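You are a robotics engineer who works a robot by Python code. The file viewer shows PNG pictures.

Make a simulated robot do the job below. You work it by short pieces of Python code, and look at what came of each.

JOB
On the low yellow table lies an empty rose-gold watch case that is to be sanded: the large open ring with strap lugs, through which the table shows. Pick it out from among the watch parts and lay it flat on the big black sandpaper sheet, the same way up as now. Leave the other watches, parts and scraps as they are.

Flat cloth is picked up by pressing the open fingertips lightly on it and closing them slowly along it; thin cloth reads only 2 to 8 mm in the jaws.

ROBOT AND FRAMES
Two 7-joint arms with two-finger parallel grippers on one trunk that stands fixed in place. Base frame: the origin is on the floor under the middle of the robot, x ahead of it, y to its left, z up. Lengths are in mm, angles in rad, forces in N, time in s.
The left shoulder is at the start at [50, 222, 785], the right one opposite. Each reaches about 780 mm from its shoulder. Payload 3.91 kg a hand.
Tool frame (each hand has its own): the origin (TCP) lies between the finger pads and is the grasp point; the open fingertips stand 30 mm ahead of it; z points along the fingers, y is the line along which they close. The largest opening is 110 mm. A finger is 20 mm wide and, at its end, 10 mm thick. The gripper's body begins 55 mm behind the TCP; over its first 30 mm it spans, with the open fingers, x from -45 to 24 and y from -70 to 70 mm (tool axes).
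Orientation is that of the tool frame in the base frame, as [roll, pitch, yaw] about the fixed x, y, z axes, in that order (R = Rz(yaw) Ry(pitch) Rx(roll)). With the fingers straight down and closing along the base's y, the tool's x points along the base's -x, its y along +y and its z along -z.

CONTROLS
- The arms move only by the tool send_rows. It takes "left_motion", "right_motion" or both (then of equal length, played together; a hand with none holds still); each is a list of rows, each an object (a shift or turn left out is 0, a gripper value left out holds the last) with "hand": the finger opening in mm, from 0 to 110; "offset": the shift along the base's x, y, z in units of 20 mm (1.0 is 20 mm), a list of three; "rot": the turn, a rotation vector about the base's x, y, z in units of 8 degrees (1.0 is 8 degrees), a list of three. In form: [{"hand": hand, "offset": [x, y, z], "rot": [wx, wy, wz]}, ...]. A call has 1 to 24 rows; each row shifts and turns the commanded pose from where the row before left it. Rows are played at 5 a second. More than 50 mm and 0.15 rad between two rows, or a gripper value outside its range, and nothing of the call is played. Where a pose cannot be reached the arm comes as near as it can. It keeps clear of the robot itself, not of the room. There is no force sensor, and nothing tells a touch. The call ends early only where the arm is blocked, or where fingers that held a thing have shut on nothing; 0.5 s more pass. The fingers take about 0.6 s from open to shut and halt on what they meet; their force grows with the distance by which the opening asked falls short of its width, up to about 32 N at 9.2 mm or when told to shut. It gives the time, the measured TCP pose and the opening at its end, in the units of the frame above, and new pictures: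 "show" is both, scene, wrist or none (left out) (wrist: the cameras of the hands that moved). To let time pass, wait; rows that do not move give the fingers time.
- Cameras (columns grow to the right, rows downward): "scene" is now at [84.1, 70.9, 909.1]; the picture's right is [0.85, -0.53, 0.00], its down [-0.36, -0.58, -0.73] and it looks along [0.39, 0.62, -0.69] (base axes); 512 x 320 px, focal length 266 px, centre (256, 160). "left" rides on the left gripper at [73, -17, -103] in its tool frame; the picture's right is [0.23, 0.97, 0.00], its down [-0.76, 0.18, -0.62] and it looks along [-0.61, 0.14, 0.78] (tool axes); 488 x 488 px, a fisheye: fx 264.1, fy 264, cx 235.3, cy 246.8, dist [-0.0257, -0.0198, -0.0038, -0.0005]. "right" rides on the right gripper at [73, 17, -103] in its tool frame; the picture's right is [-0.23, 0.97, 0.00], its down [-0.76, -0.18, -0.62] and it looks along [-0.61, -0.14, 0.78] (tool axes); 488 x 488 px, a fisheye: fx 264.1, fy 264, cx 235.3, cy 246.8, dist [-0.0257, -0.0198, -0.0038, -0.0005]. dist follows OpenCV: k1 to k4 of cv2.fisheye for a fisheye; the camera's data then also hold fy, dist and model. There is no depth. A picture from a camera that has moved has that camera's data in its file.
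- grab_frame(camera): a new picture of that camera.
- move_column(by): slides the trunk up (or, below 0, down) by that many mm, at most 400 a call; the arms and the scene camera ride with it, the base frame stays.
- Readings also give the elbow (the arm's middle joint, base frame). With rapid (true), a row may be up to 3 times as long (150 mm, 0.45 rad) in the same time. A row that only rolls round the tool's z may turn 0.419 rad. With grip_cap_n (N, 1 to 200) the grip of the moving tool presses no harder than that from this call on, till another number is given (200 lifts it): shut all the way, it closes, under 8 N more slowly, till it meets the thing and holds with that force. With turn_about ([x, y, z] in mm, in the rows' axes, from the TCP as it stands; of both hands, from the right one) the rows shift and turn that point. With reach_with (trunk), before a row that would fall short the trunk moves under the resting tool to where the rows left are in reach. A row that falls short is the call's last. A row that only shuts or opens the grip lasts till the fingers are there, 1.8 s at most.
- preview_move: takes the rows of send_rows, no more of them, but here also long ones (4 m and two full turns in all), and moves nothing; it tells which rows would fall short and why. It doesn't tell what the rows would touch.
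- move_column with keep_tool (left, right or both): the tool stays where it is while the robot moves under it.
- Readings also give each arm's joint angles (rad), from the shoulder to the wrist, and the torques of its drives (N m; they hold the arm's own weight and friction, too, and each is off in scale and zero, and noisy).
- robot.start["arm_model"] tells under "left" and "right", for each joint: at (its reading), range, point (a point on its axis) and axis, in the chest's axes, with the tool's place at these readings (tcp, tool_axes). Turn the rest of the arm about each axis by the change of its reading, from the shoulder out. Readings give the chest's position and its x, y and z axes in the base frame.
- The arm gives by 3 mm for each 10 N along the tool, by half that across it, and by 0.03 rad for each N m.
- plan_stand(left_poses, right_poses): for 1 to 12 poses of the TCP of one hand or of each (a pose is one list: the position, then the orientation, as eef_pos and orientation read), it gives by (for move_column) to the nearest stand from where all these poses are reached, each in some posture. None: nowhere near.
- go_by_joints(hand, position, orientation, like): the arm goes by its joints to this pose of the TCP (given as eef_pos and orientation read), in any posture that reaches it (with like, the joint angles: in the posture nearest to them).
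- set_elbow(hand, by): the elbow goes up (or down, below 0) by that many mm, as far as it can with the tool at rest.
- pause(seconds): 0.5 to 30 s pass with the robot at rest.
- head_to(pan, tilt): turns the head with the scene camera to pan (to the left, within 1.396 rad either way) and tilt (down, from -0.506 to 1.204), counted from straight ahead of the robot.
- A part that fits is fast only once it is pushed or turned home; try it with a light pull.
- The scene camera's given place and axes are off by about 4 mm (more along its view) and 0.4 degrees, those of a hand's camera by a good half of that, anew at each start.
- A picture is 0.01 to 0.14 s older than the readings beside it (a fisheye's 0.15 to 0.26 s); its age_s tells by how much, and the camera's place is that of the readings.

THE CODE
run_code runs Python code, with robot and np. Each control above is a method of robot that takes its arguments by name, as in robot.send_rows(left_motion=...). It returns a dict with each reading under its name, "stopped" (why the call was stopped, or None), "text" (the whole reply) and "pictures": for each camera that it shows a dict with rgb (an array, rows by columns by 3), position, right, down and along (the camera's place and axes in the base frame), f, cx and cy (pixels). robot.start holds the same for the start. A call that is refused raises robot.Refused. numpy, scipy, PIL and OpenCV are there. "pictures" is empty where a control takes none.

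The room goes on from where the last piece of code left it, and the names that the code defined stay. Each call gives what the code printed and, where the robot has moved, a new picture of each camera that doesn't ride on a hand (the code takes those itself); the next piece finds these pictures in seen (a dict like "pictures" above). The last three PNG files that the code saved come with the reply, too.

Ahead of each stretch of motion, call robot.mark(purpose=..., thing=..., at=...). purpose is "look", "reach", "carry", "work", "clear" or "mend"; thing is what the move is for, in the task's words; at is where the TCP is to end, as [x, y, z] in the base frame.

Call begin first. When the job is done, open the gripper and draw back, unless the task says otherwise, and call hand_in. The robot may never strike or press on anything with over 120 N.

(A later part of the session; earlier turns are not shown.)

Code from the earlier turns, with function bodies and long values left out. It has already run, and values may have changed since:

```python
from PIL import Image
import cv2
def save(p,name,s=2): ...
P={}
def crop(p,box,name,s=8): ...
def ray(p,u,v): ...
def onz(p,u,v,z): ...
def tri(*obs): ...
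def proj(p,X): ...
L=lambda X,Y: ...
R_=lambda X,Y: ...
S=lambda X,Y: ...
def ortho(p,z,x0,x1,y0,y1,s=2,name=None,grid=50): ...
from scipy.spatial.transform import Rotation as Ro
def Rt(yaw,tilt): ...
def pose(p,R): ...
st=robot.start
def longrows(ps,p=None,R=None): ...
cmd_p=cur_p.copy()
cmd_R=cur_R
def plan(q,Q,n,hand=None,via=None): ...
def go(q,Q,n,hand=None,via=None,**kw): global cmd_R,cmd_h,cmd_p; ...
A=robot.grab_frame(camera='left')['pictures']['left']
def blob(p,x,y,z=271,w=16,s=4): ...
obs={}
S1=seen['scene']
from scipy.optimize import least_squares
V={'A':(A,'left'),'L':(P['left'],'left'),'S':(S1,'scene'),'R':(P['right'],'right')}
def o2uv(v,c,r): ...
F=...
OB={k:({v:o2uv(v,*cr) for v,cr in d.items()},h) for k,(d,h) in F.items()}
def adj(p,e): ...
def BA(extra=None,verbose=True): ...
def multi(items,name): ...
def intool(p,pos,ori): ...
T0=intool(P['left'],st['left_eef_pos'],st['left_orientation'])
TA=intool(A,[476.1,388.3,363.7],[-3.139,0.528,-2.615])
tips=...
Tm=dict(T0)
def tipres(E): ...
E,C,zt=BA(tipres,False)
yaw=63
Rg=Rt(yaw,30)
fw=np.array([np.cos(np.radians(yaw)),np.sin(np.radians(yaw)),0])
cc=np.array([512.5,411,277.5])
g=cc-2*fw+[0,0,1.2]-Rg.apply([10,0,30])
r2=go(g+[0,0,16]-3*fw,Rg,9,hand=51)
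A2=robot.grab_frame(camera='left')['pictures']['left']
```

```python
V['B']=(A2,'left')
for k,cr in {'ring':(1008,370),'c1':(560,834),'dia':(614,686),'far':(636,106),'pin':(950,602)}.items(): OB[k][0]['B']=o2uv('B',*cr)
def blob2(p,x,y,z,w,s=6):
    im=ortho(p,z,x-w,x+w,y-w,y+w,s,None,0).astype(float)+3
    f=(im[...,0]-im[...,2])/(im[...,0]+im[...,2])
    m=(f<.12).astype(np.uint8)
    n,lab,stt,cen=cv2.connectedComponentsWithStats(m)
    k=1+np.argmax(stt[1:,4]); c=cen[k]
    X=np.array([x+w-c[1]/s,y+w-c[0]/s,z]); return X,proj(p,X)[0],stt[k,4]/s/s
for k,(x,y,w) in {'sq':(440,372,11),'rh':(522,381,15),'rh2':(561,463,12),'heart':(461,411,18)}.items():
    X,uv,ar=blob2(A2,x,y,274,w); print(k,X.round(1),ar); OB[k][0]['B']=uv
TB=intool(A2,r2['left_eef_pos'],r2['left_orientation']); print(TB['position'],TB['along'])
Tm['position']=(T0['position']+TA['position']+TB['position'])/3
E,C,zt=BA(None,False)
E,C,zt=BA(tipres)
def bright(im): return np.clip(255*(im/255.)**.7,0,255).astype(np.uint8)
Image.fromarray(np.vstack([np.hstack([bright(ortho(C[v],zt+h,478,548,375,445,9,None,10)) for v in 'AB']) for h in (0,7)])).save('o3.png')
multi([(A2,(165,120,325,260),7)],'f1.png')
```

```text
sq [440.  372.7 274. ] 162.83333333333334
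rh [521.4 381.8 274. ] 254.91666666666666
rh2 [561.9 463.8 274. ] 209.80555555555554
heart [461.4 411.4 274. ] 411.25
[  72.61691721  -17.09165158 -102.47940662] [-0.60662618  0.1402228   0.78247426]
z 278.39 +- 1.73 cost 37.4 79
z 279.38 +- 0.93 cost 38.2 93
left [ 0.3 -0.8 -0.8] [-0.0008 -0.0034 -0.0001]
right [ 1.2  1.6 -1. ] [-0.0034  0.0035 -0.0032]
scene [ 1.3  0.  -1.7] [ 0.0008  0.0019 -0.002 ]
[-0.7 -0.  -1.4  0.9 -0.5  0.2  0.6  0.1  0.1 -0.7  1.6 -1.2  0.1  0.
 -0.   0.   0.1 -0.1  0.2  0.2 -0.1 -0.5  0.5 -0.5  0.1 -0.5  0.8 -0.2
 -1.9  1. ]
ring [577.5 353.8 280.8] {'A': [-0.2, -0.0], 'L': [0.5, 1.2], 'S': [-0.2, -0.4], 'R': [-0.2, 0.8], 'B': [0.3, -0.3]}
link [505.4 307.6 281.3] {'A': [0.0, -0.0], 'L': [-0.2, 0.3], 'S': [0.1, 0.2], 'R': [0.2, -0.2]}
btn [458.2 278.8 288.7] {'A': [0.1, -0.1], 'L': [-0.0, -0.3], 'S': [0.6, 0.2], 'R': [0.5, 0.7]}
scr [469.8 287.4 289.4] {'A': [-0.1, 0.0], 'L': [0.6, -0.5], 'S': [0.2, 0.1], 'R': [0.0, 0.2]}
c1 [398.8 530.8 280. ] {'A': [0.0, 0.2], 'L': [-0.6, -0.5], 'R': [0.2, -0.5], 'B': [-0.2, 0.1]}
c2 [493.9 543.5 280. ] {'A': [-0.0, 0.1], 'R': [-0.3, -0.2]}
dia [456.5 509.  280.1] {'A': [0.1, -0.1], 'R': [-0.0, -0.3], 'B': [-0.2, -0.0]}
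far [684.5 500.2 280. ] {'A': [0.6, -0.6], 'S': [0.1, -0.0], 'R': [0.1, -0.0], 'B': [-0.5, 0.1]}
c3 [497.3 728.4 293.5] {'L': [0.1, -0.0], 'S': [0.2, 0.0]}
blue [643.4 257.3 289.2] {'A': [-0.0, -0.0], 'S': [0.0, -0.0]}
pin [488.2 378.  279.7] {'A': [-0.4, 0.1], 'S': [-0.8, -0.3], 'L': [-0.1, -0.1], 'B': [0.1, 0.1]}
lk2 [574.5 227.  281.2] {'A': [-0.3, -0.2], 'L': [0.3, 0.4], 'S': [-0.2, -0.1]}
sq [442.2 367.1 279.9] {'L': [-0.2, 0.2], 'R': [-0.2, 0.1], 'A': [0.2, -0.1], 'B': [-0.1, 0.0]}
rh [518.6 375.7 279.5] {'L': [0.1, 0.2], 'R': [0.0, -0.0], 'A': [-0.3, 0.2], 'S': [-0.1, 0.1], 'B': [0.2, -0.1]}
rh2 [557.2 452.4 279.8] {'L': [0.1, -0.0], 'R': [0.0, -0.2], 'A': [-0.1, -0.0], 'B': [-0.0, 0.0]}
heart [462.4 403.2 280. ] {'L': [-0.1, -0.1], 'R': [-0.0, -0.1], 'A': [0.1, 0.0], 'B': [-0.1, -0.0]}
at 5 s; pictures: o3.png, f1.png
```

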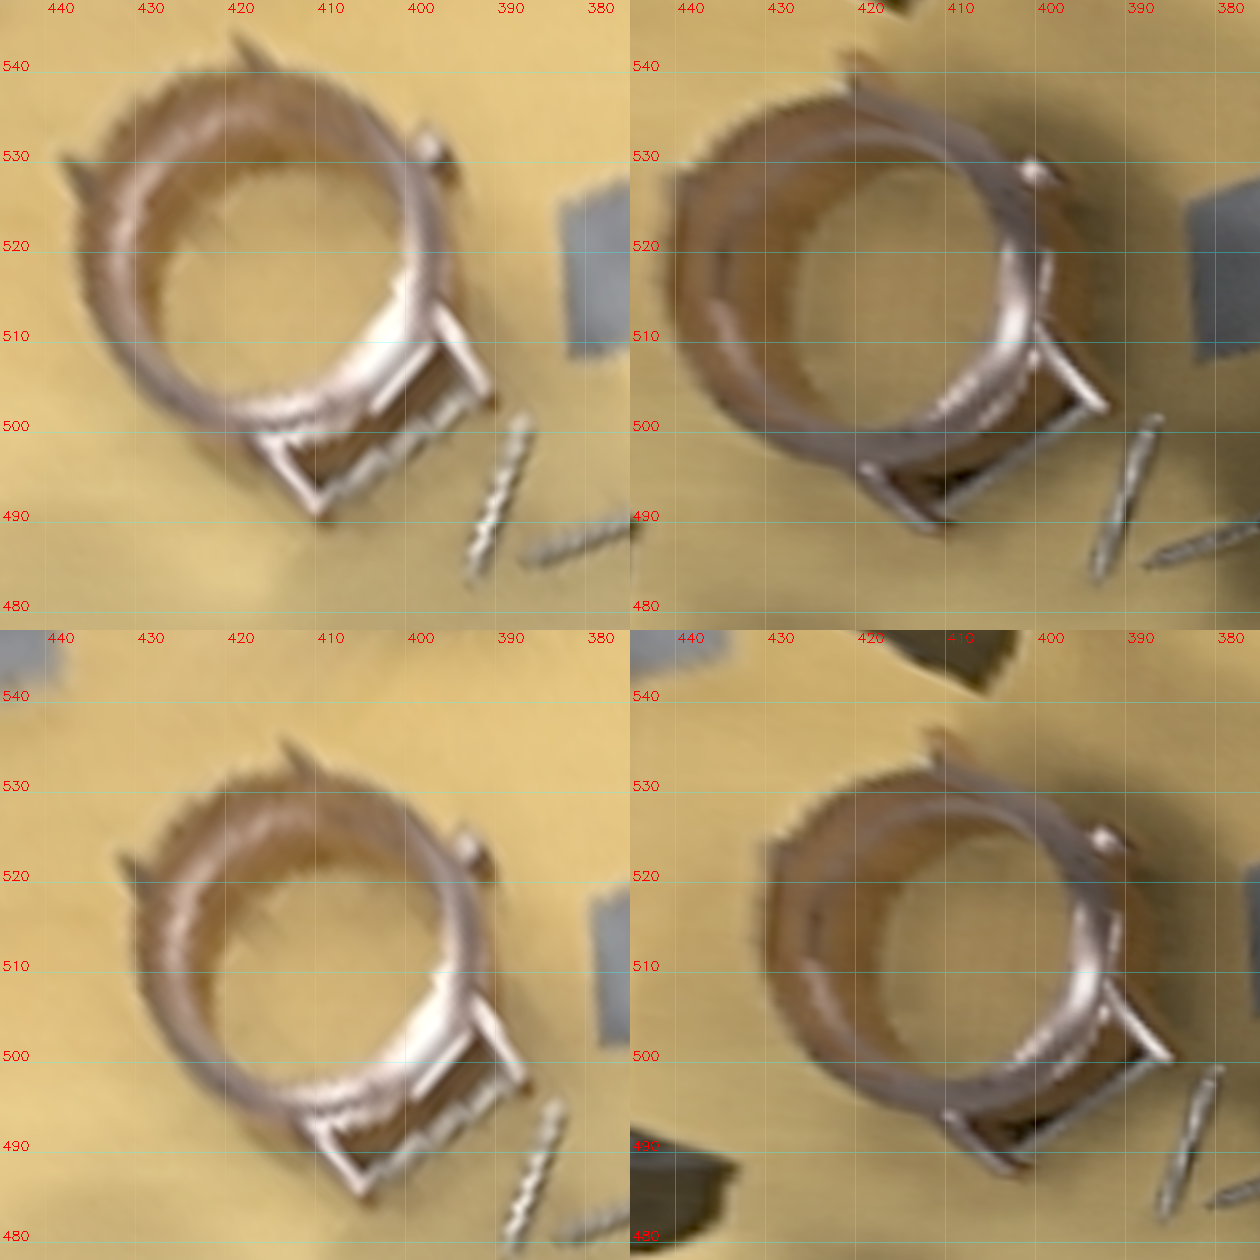

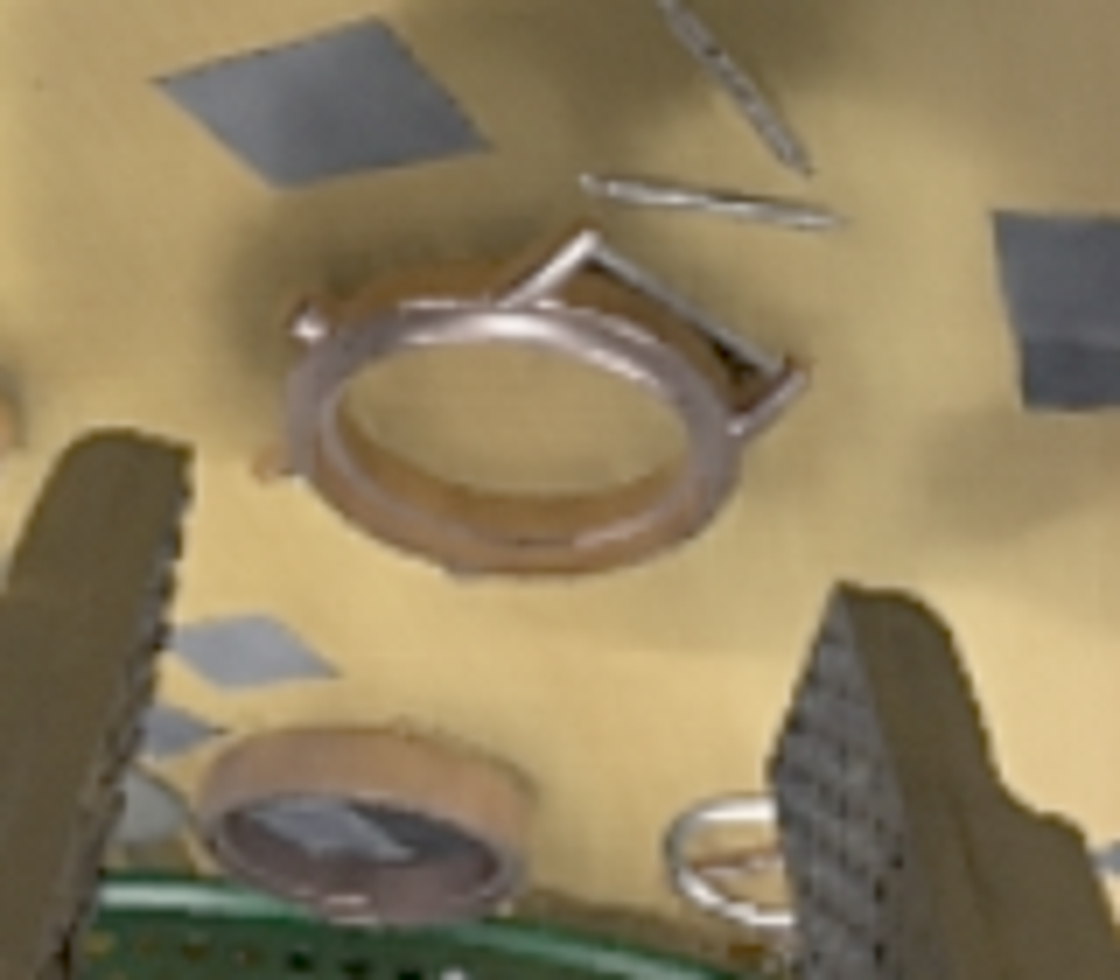

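```python
cc=np.array([513.5,410.7,279.4])
g=cc-2*fw+[0,0,0.8]-Rg.apply([10,0,30]); print(g)
robot.mark(purpose='reach',thing='rose-gold watch case',at=g.round().tolist())
r3=go(g,Rg,5)
A3=robot.grab_frame(camera='left')['pictures']['left']
multi([(A3,(160,135,330,275),7)],'f1.png')
```

```text
[509.71383456 403.26923194 311.18076211]
time_s: 6.6
left_eef_pos: [509.8, 403.1, 310.5]
left_orientation: [3.141, 0.521, -2.047]
left_opening: 50.4
left_joint angles: [0.468, 0.447, -0.456, 1.04, 0.068, -1.22, 1.368]
left_joint torques: [10.58, 4.36, 3.4, 4.5, -0.51, 0.18, 0.1]
left_elbow: [187.9, 342.6, 556.3]
right_eef_pos: [278.1, 19.4, 573.0]
right_orientation: [3.141, 0.0, 3.141]
right_opening: 110.0
right_joint angles: [1.066, 0.131, -1.244, 2.07, 1.215, -2.009, 1.775]
right_joint torques: [7.16, -0.9, 4.37, 1.18, -0.06, 0.14, 0.01]
right_elbow: [312.4, -245.1, 648.0]
left joints allow a turn about the tool's z of: [4.887, -1.92]
trunk travel left (down, up): [-27.0, 456.0]
chest position: [-0.4, 0.0, 785.2]
chest axes: [[1.0, 0.0, 0.0], [0.0, 1.0, 0.0], [0.0, 0.0, 1.0]]
head pan, tilt: [1.014, 0.756]
cmd [509.7 403.3 311.2] [-3.142  0.524 -2.042]
at 7 s; pictures: scene, f1.png
```

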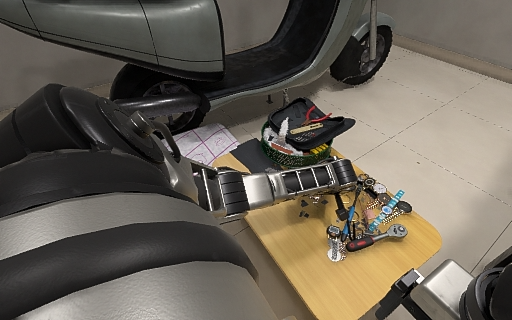

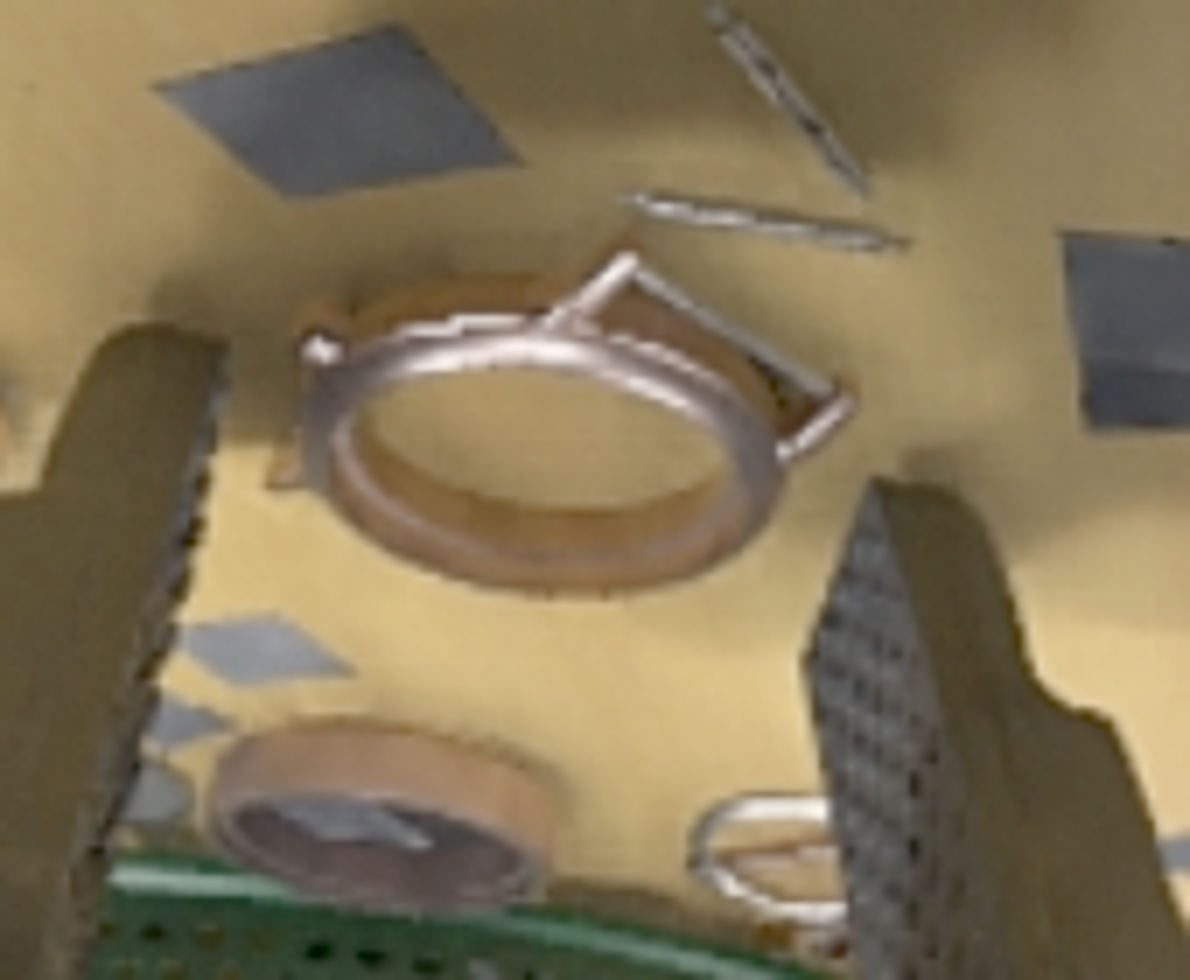

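```python
V['D']=(A3,'left'); Ad=adj(A3,E['left'])
for k,(x,y,w) in {'sq':(442.2,367.1,10),'rh':(518.6,375.7,15),'rh2':(557.2,452.4,11),'heart':(462.4,403.2,18)}.items():
    X,uv,ar=blob2(Ad,x,y,279.8,w); print(k,X.round(1),ar); OB[k][0]['D']=uv
TD=intool(A3,r3['left_eef_pos'],r3['left_orientation']); print(TD['position'])
Tm['position']=(T0['position']+TA['position']+TB['position']+TD['position'])/4
E,C,zt=BA(tipres,False)
for (X,Y),y in [((228,345),-25.2),((873,480),25.2)]:
    u,v=160+X/7-.5,135+Y/7-.5
    o,d=ray(adj(Tm,E['left']),u,v); t=(29.7-o[2])/d[2]; print('tool',(o+t*d).round(1))
    o,d=ray(C['D'],u,v); W=o+t*d; print(W.round(1),'fw',((W-cc)@fw).round(1),'h',(W[2]-zt).round(1))
Image.fromarray(np.vstack([np.hstack([bright(ortho(C[v],zt+h,478,548,375,445,9,None,10)) for v in 'BD']) for h in (0,7)])).save('o3.png')
save(A3,'l.png',2)
```

```text
sq [441.8 366.9 279.8] 143.69444444444443
rh [518.1 374.3 279.8] 222.55555555555554
rh2 [557.8 450.7 279.8] 181.55555555555554
heart [462.4 402.8 279.8] 362.4166666666667
[  73.13822022  -16.35992552 -102.62949664]
z 279.01 +- 0.86 cost 42.4 101
tool [  9.6 -26.6  29.7]
[536.1 396.8 280.7] fw -2.1 h 1.7
tool [ 9.4 26.5 29.7]
[488.9 421.3 280.7] fw -1.8 h 1.7
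at 7 s; pictures: o3.png, l.png
```

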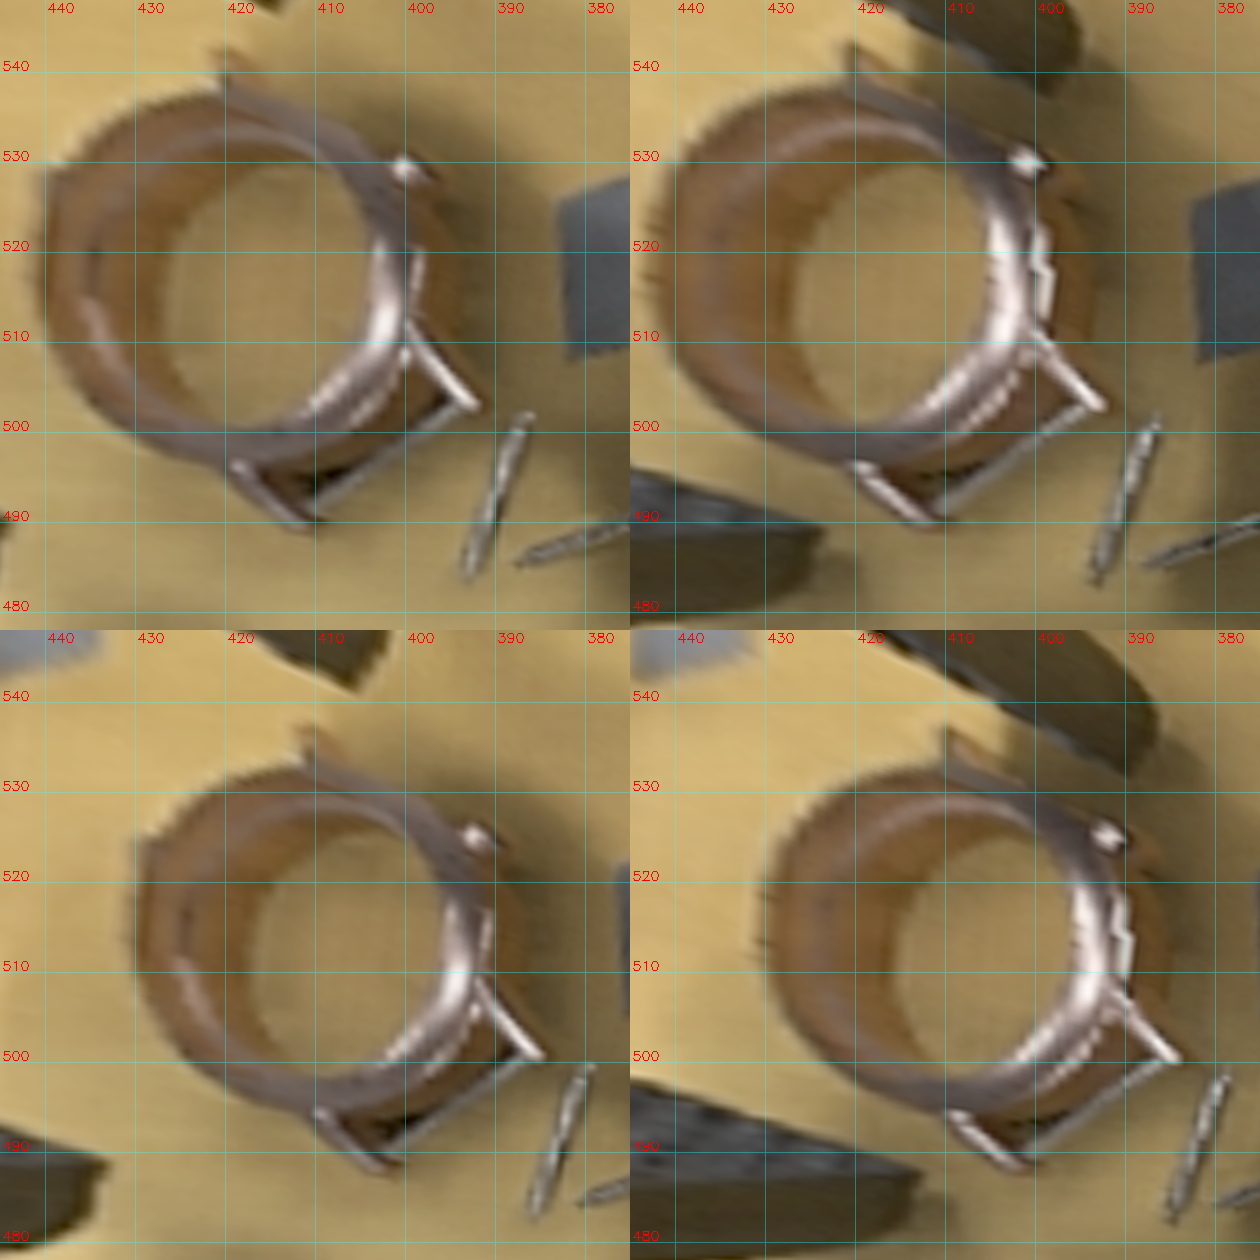

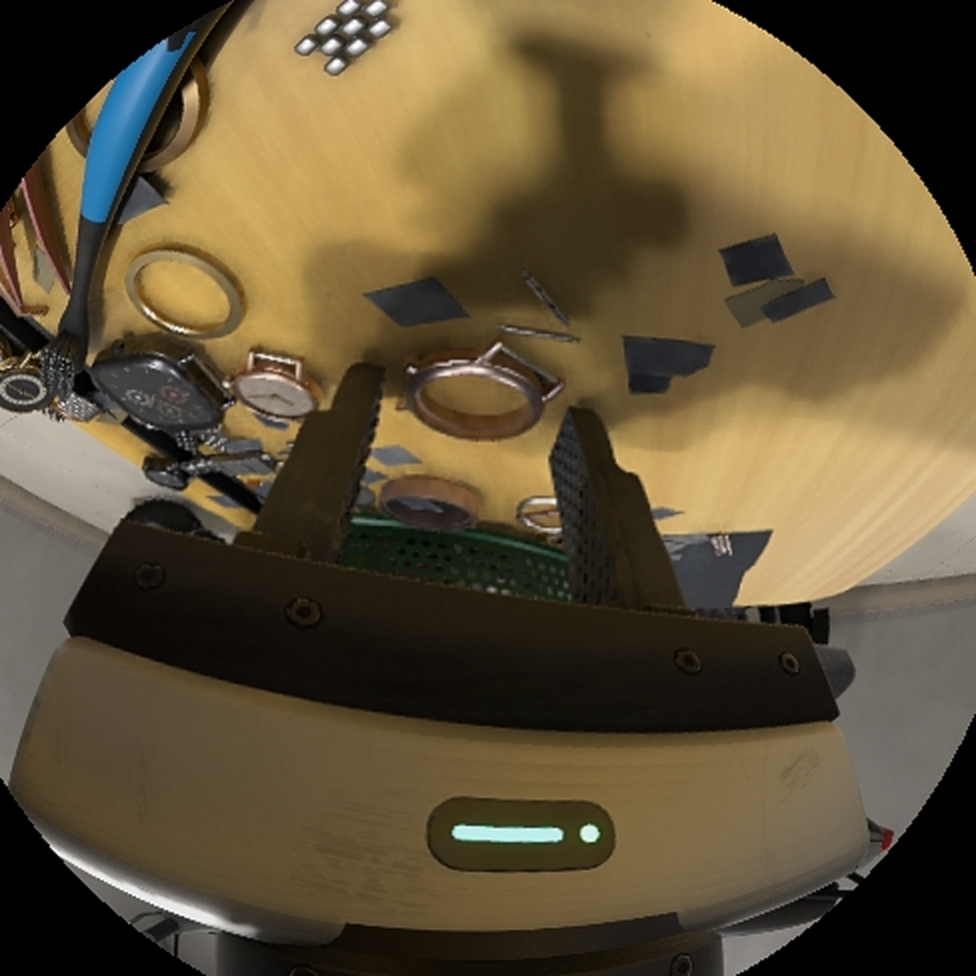

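```python
dz=np.array([0,0,-0.6]); cmd_p=cmd_p+dz; g=cmd_p.copy()
r4=robot.send_rows(left_motion=[{'offset':(dz/20).tolist(),'hand':45},{'hand':0}],grip_cap_n=12); cmd_h=0
print(r4['text'])
A4=robot.grab_frame(camera='left')['pictures']['left']
multi([(A4,(160,135,330,275),7)],'f1.png')
S2=robot.grab_frame(camera='scene')['pictures']['scene']
multi([(S2,(200,90,370,200),8)],'f2.png')
Image.fromarray(np.vstack([bright(ortho(p,zt+1,370,540,500,780,3.3,None,20)) for p in [C['A'],adj(S2,E['scene'])]])).save('o3.png')
```

```text
time_s: 8.1
left_eef_pos: [510.2, 402.9, 310.3]
left_orientation: [3.141, 0.526, -2.047]
left_opening: 38.1
left_joint angles: [0.468, 0.445, -0.456, 1.038, 0.063, -1.218, 1.372]
left_joint torques: [9.68, 3.51, 2.97, 3.89, -0.43, 0.28, 0.15]
left_elbow: [187.9, 342.6, 556.3]
right_eef_pos: [278.0, 19.4, 573.0]
right_orientation: [3.141, 0.0, 3.141]
right_opening: 110.0
right_joint angles: [1.066, 0.131, -1.244, 2.07, 1.215, -2.009, 1.775]
right_joint torques: [7.14, -0.9, 4.33, 1.14, -0.08, 0.08, -0.01]
right_elbow: [312.4, -245.1, 648.0]
left joints allow a turn about the tool's z of: [4.887, -1.92]
trunk travel left (down, up): [-27.0, 456.0]
chest position: [-0.5, -0.1, 785.2]
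chest axes: [[1.0, 0.0, 0.0002], [0.0, 1.0, 0.0002], [-0.0002, -0.0002, 1.0]]
head pan, tilt: [1.014, 0.756]
at 8 s; pictures: scene, f1.png, f2.png, o3.png
```

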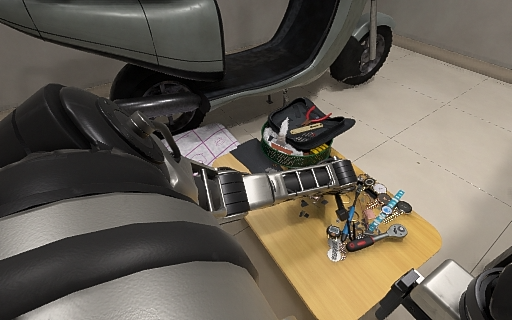

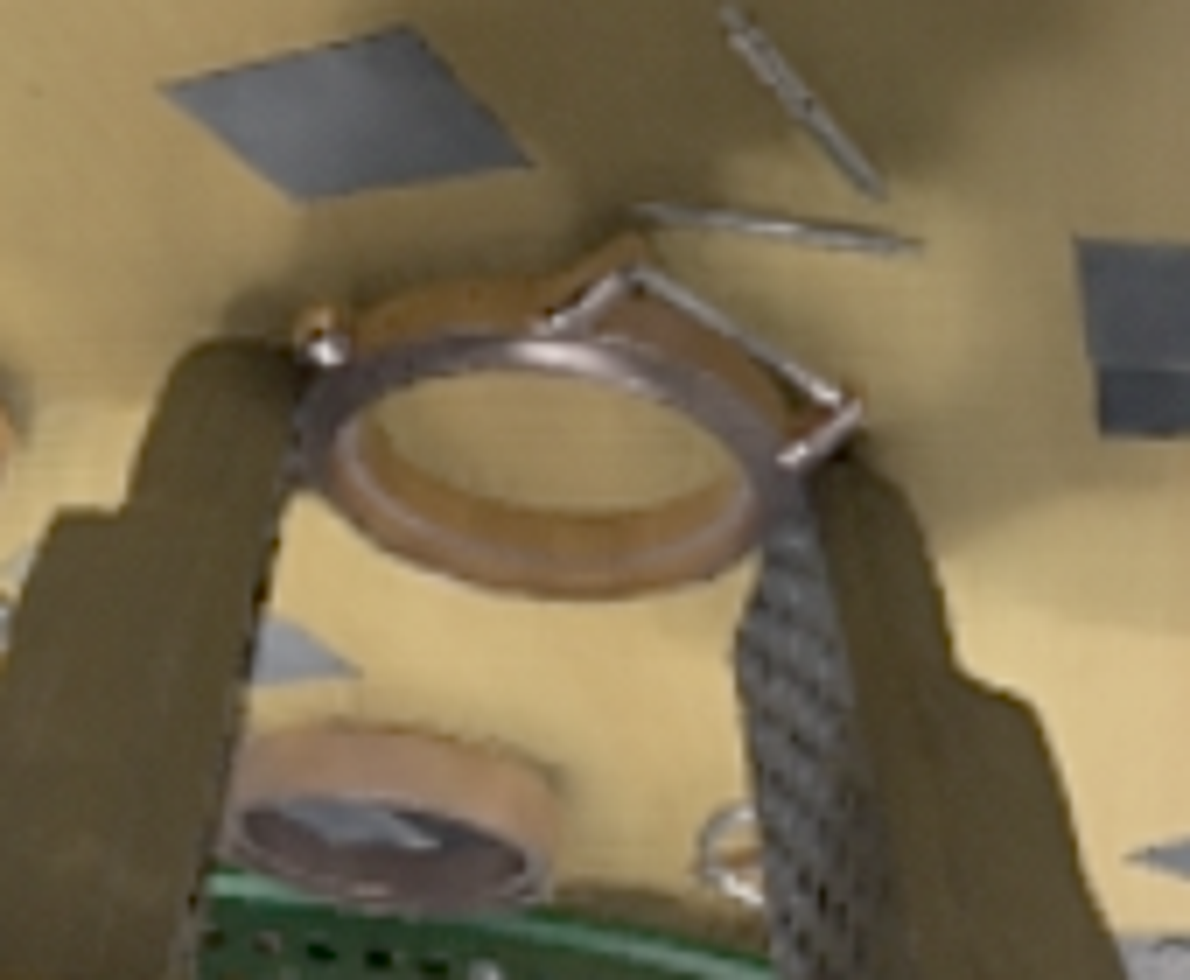

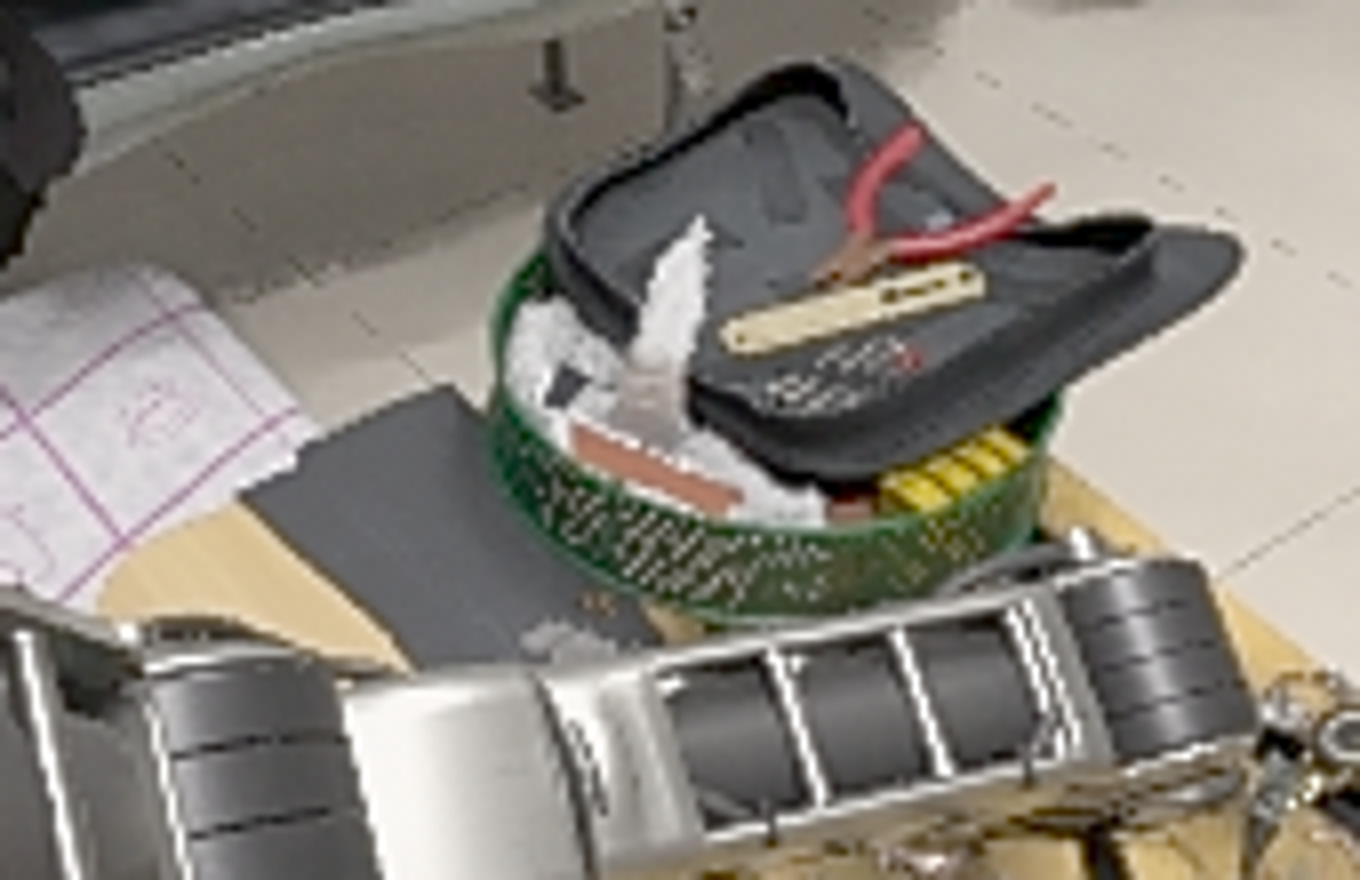

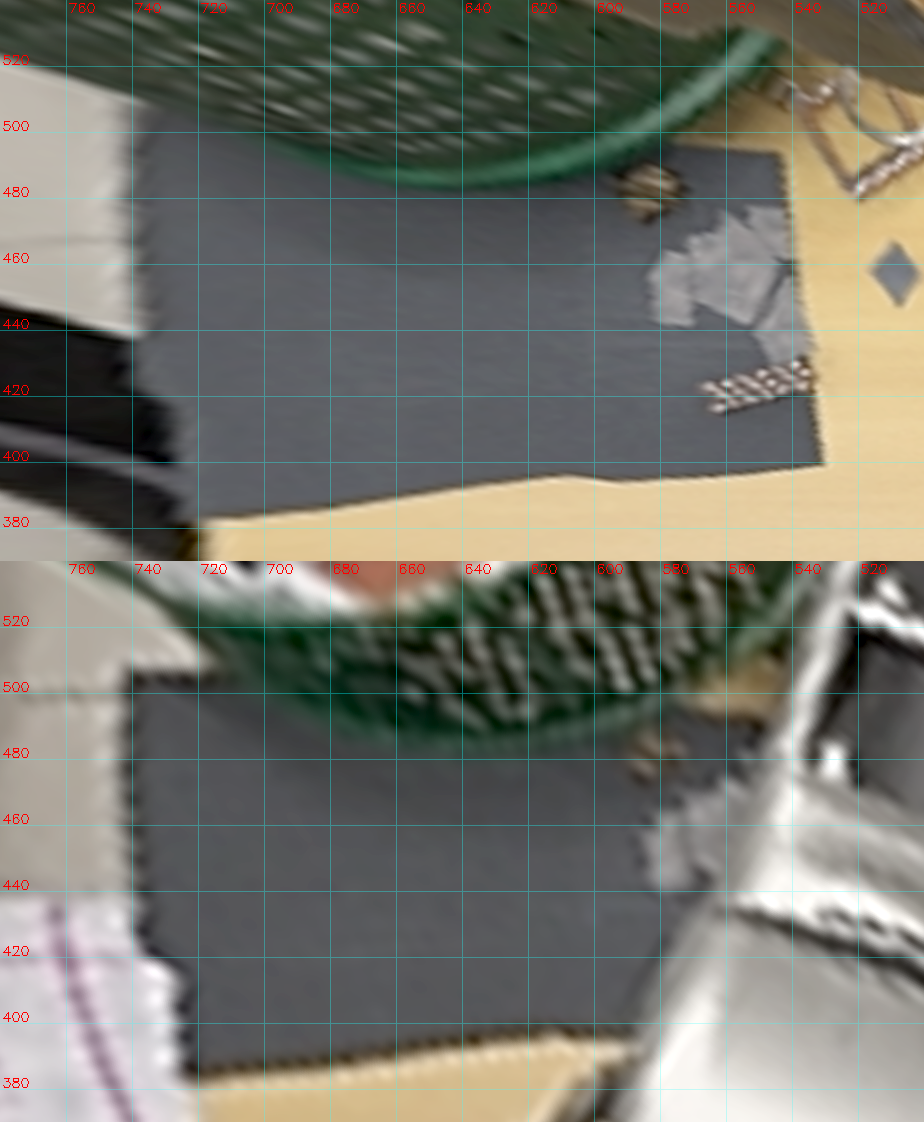

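```python
off=Rg.inv().apply(cc-g)
Rp=Rt(48,30); tgt=np.array([435,630,279.4+0.6]); pl=tgt-Rp.apply(off); print(pl)
print(robot.preview_move(left_motion=longrows([(pl+[0,0,40],Rp),(pl,Rp)],cmd_p,cmd_R))['text'])
robot.mark(purpose='carry',thing='rose-gold watch case',at=pl.round().tolist())
r5=go(pl+[0,0,14],Rp,18,via=[g+[0,0,75],pl+[0,-25,65]])
A5=robot.grab_frame(camera='left')['pictures']['left']
multi([(A5,(160,135,330,275),7)],'f1.png'); save(A5,'l.png',2)
Image.fromarray(bright(ortho(adj(A5,E['left']),zt+1,370,540,500,780,4.5,None,20))).save('o3.png')
```

```text
[429.41962073 623.80236094 311.18076211]
every row is in reach
time_s: 12.3
left_eef_pos: [431.3, 622.2, 324.9]
left_orientation: [3.141, 0.527, -2.303]
left_opening: 38.1
left_joint angles: [0.276, 0.85, -0.267, 0.897, 0.623, -0.775, 0.665]
left_joint torques: [7.01, 11.85, 4.51, 3.04, -0.3, 0.37, 0.16]
left_elbow: [121.3, 442.2, 600.7]
right_eef_pos: [278.1, 19.5, 573.0]
right_orientation: [3.141, 0.0, 3.141]
right_opening: 110.0
right_joint angles: [1.066, 0.131, -1.243, 2.07, 1.215, -2.009, 1.775]
right_joint torques: [7.3, -1.06, 4.32, 1.15, -0.07, 0.1, -0.03]
right_elbow: [314.6, -241.9, 646.7]
left joints allow a turn about the tool's z of: [4.014, -4.014]
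trunk travel left (down, up): [-27.0, 456.0]
chest position: [-0.4, 0.0, 785.0]
chest axes: [[1.0, 0.0, 0.0], [0.0, 1.0, 0.0], [0.0, 0.0, 1.0]]
head pan, tilt: [1.014, 0.756]
cmd [429.4 623.8 325.2] [ 3.142  0.524 -2.304]
at 12 s; pictures: scene, f1.png, l.png, o3.png
```

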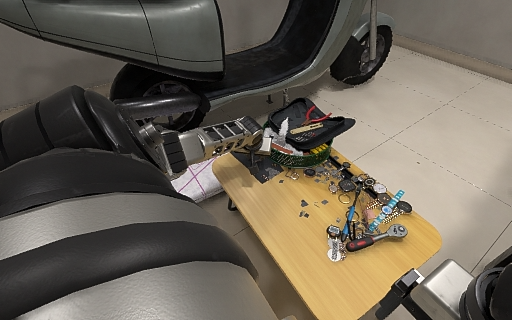

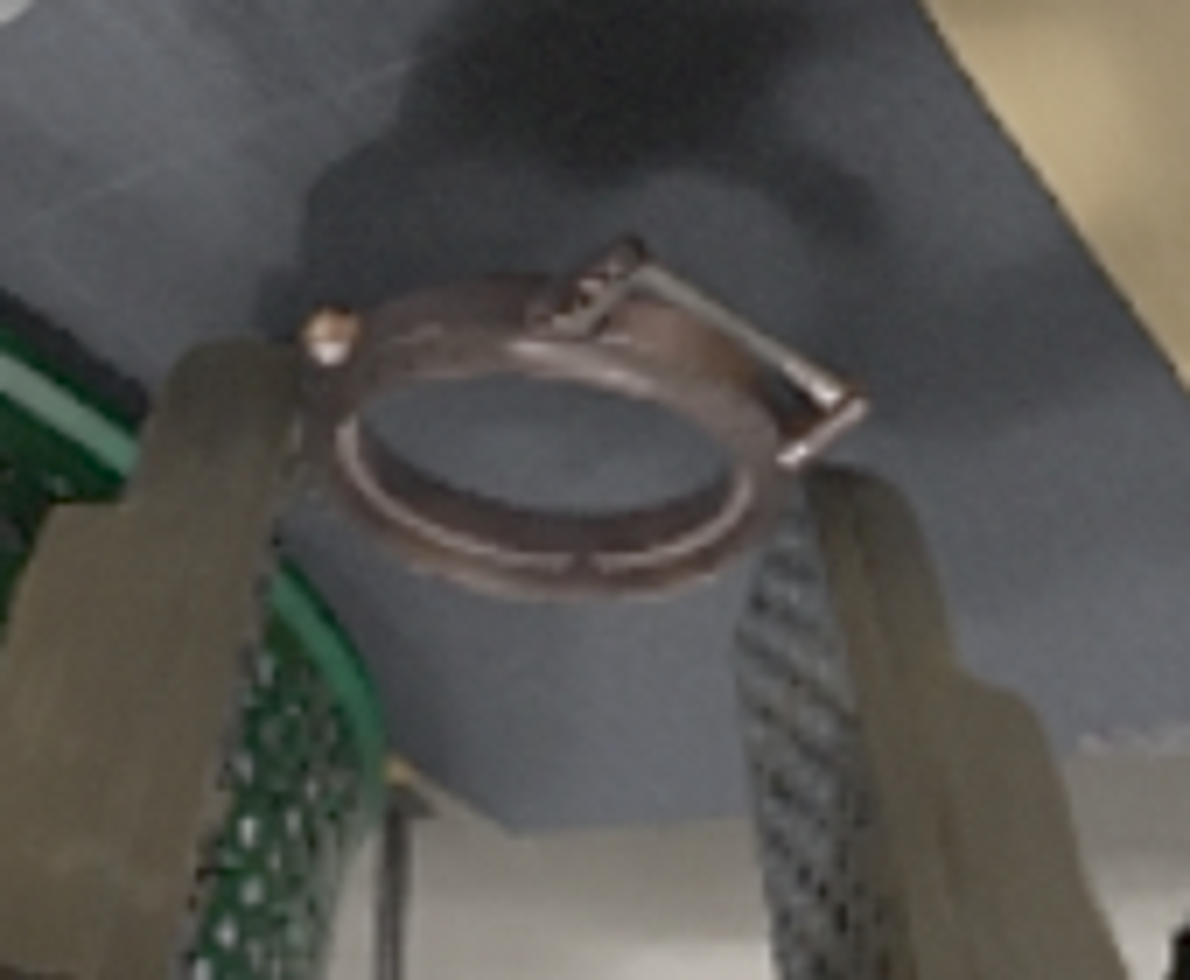

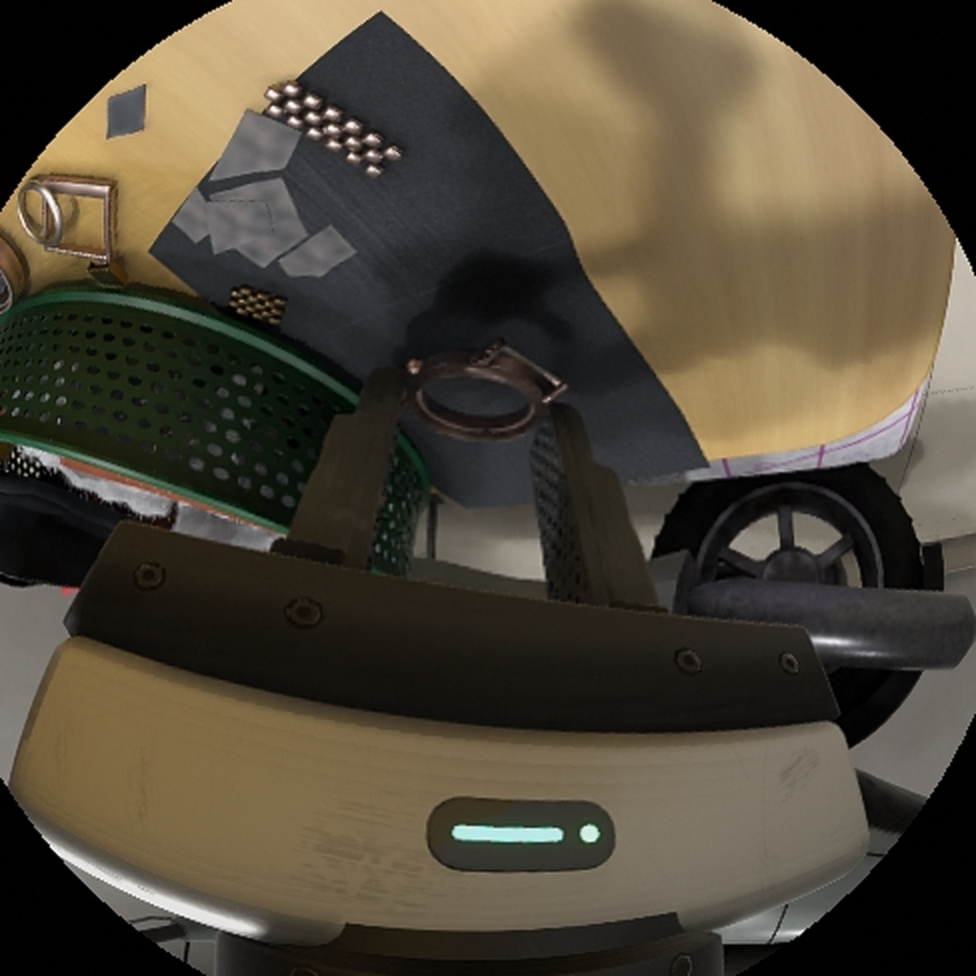

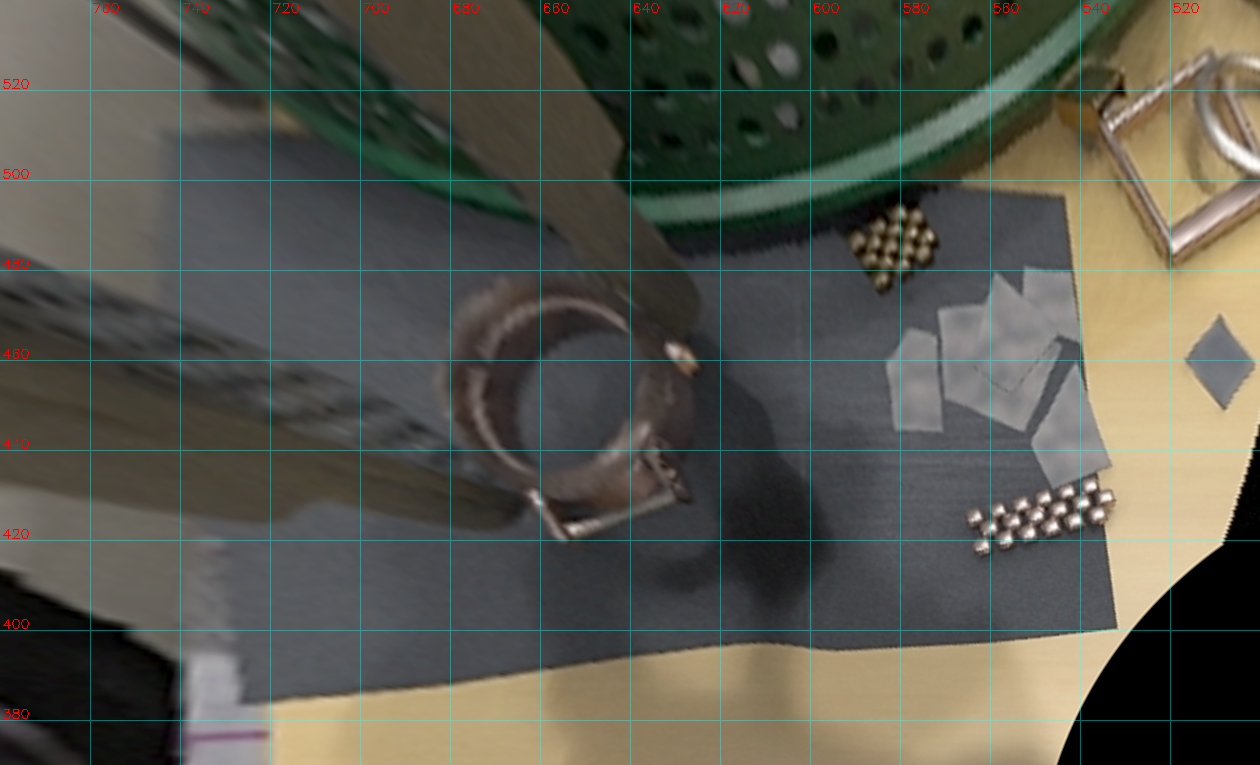

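```python
r6=go(pl,Rp,6)
A6=robot.grab_frame(camera='left')['pictures']['left']
multi([(A6,(160,135,330,275),7)],'f1.png')
Image.fromarray(bright(ortho(adj(A6,E['left']),zt+1,370,540,500,780,4.5,None,20))).save('o3.png')
```

```text
time_s: 13.8
left_eef_pos: [430.2, 624.3, 312.0]
left_orientation: [3.141, 0.524, -2.301]
left_opening: 38.1
left_joint angles: [0.302, 0.822, -0.276, 0.826, 0.621, -0.735, 0.634]
left_joint torques: [6.92, 10.01, 3.73, 3.14, -0.28, 0.37, 0.15]
left_elbow: [130.8, 434.5, 594.6]
right_eef_pos: [278.0, 19.4, 573.0]
right_orientation: [3.141, 0.0, 3.141]
right_opening: 110.0
right_joint angles: [1.066, 0.131, -1.243, 2.07, 1.215, -2.009, 1.775]
right_joint torques: [7.23, -0.89, 4.35, 1.06, -0.1, 0.11, 0.02]
right_elbow: [314.6, -241.9, 646.7]
left joints allow a turn about the tool's z of: [4.014, -4.014]
trunk travel left (down, up): [-27.0, 456.0]
chest position: [-0.4, -0.1, 785.0]
chest axes: [[1.0, 0.0, 0.0001], [0.0, 1.0, 0.0001], [-0.0001, -0.0001, 1.0]]
head pan, tilt: [1.014, 0.756]
cmd [429.4 623.8 311.2] [ 3.142  0.524 -2.304]
at 14 s; pictures: scene, f1.png, o3.png
```

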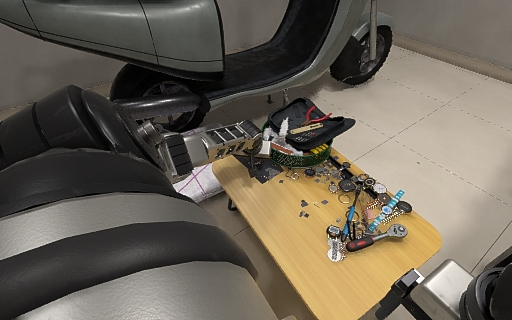

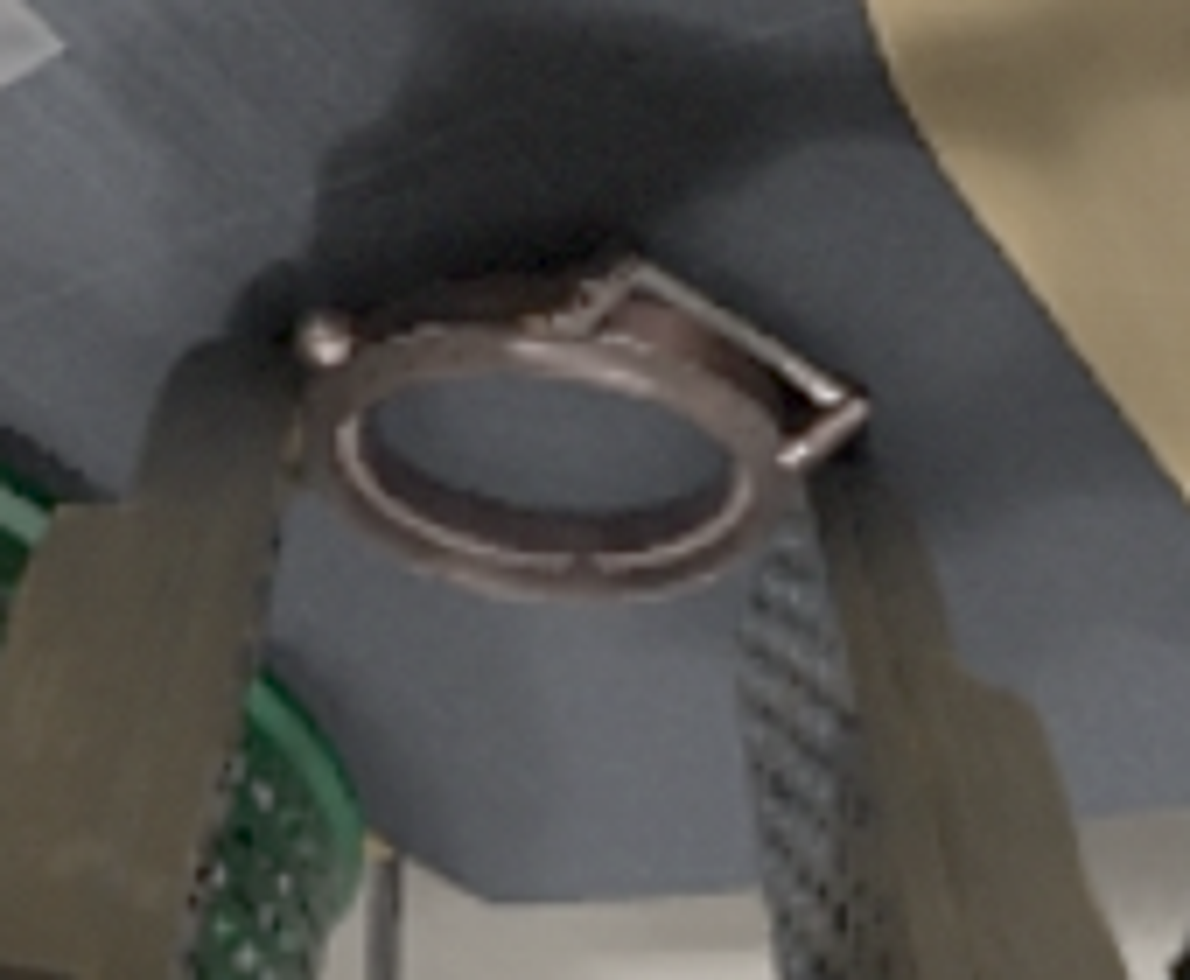

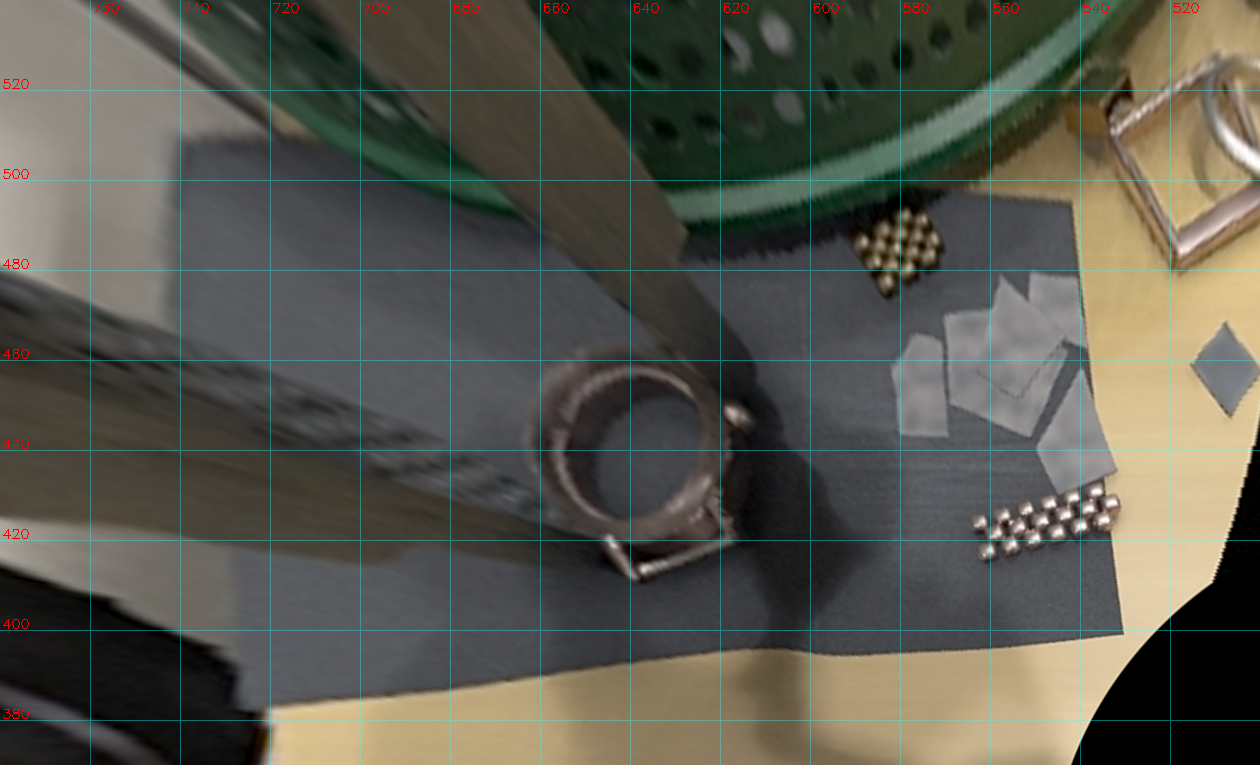

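```python
fw2=np.array([np.cos(np.radians(48)),np.sin(np.radians(48)),0])
end=pl-55*fw2+[0,0,125]
robot.mark(purpose='clear',thing='rose-gold watch case',at=end.round().tolist())
r7=robot.send_rows(left_motion=[{'hand':52}]); cmd_h=52; print(r7['left_opening'],r7['left_eef_pos'],r7['stopped'])
A7=robot.grab_frame(camera='left')['pictures']['left']
multi([(A7,(160,135,330,275),7)],'f1.png')
assert r7['left_opening']>48
r8=go(end,Rp,10,via=[pl+[0,0,55]])
A8=robot.grab_frame(camera='left')['pictures']['left']; save(A8,'l.png',2)
Image.fromarray(bright(ortho(adj(A8,E['left']),zt+1,370,620,340,760,3.3,None,20))).save('o3.png')
```

```text
52.1 [430.3, 624.1, 312.1] None
time_s: 16.6
left_eef_pos: [392.4, 581.8, 435.7]
left_orientation: [3.141, 0.526, -2.301]
left_opening: 52.1
left_joint angles: [-0.18, 1.18, -0.04, 1.571, 0.721, -1.038, 1.026]
left_joint torques: [5.52, 11.97, 5.99, 1.65, -0.36, 0.25, 0.1]
left_elbow: [46.1, 498.0, 668.3]
right_eef_pos: [278.0, 19.4, 573.0]
right_orientation: [3.141, 0.0, 3.141]
right_opening: 110.0
right_joint angles: [1.066, 0.131, -1.243, 2.07, 1.216, -2.009, 1.775]
right_joint torques: [7.18, -0.87, 4.32, 1.03, -0.1, 0.06, -0.03]
right_elbow: [314.6, -241.9, 646.7]
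left joints allow a turn about the tool's z of: [4.189, -4.887]
trunk travel left (down, up): [-27.0, 456.0]
chest position: [-0.4, -0.1, 784.7]
chest axes: [[1.0, 0.0, 0.0001], [0.0, 1.0, 0.0001], [-0.0001, -0.0001, 1.0]]
head pan, tilt: [1.014, 0.756]
cmd [392.6 582.9 436.2] [ 3.142  0.524 -2.304]
at 17 s; pictures: scene, f1.png, l.png, o3.png
```

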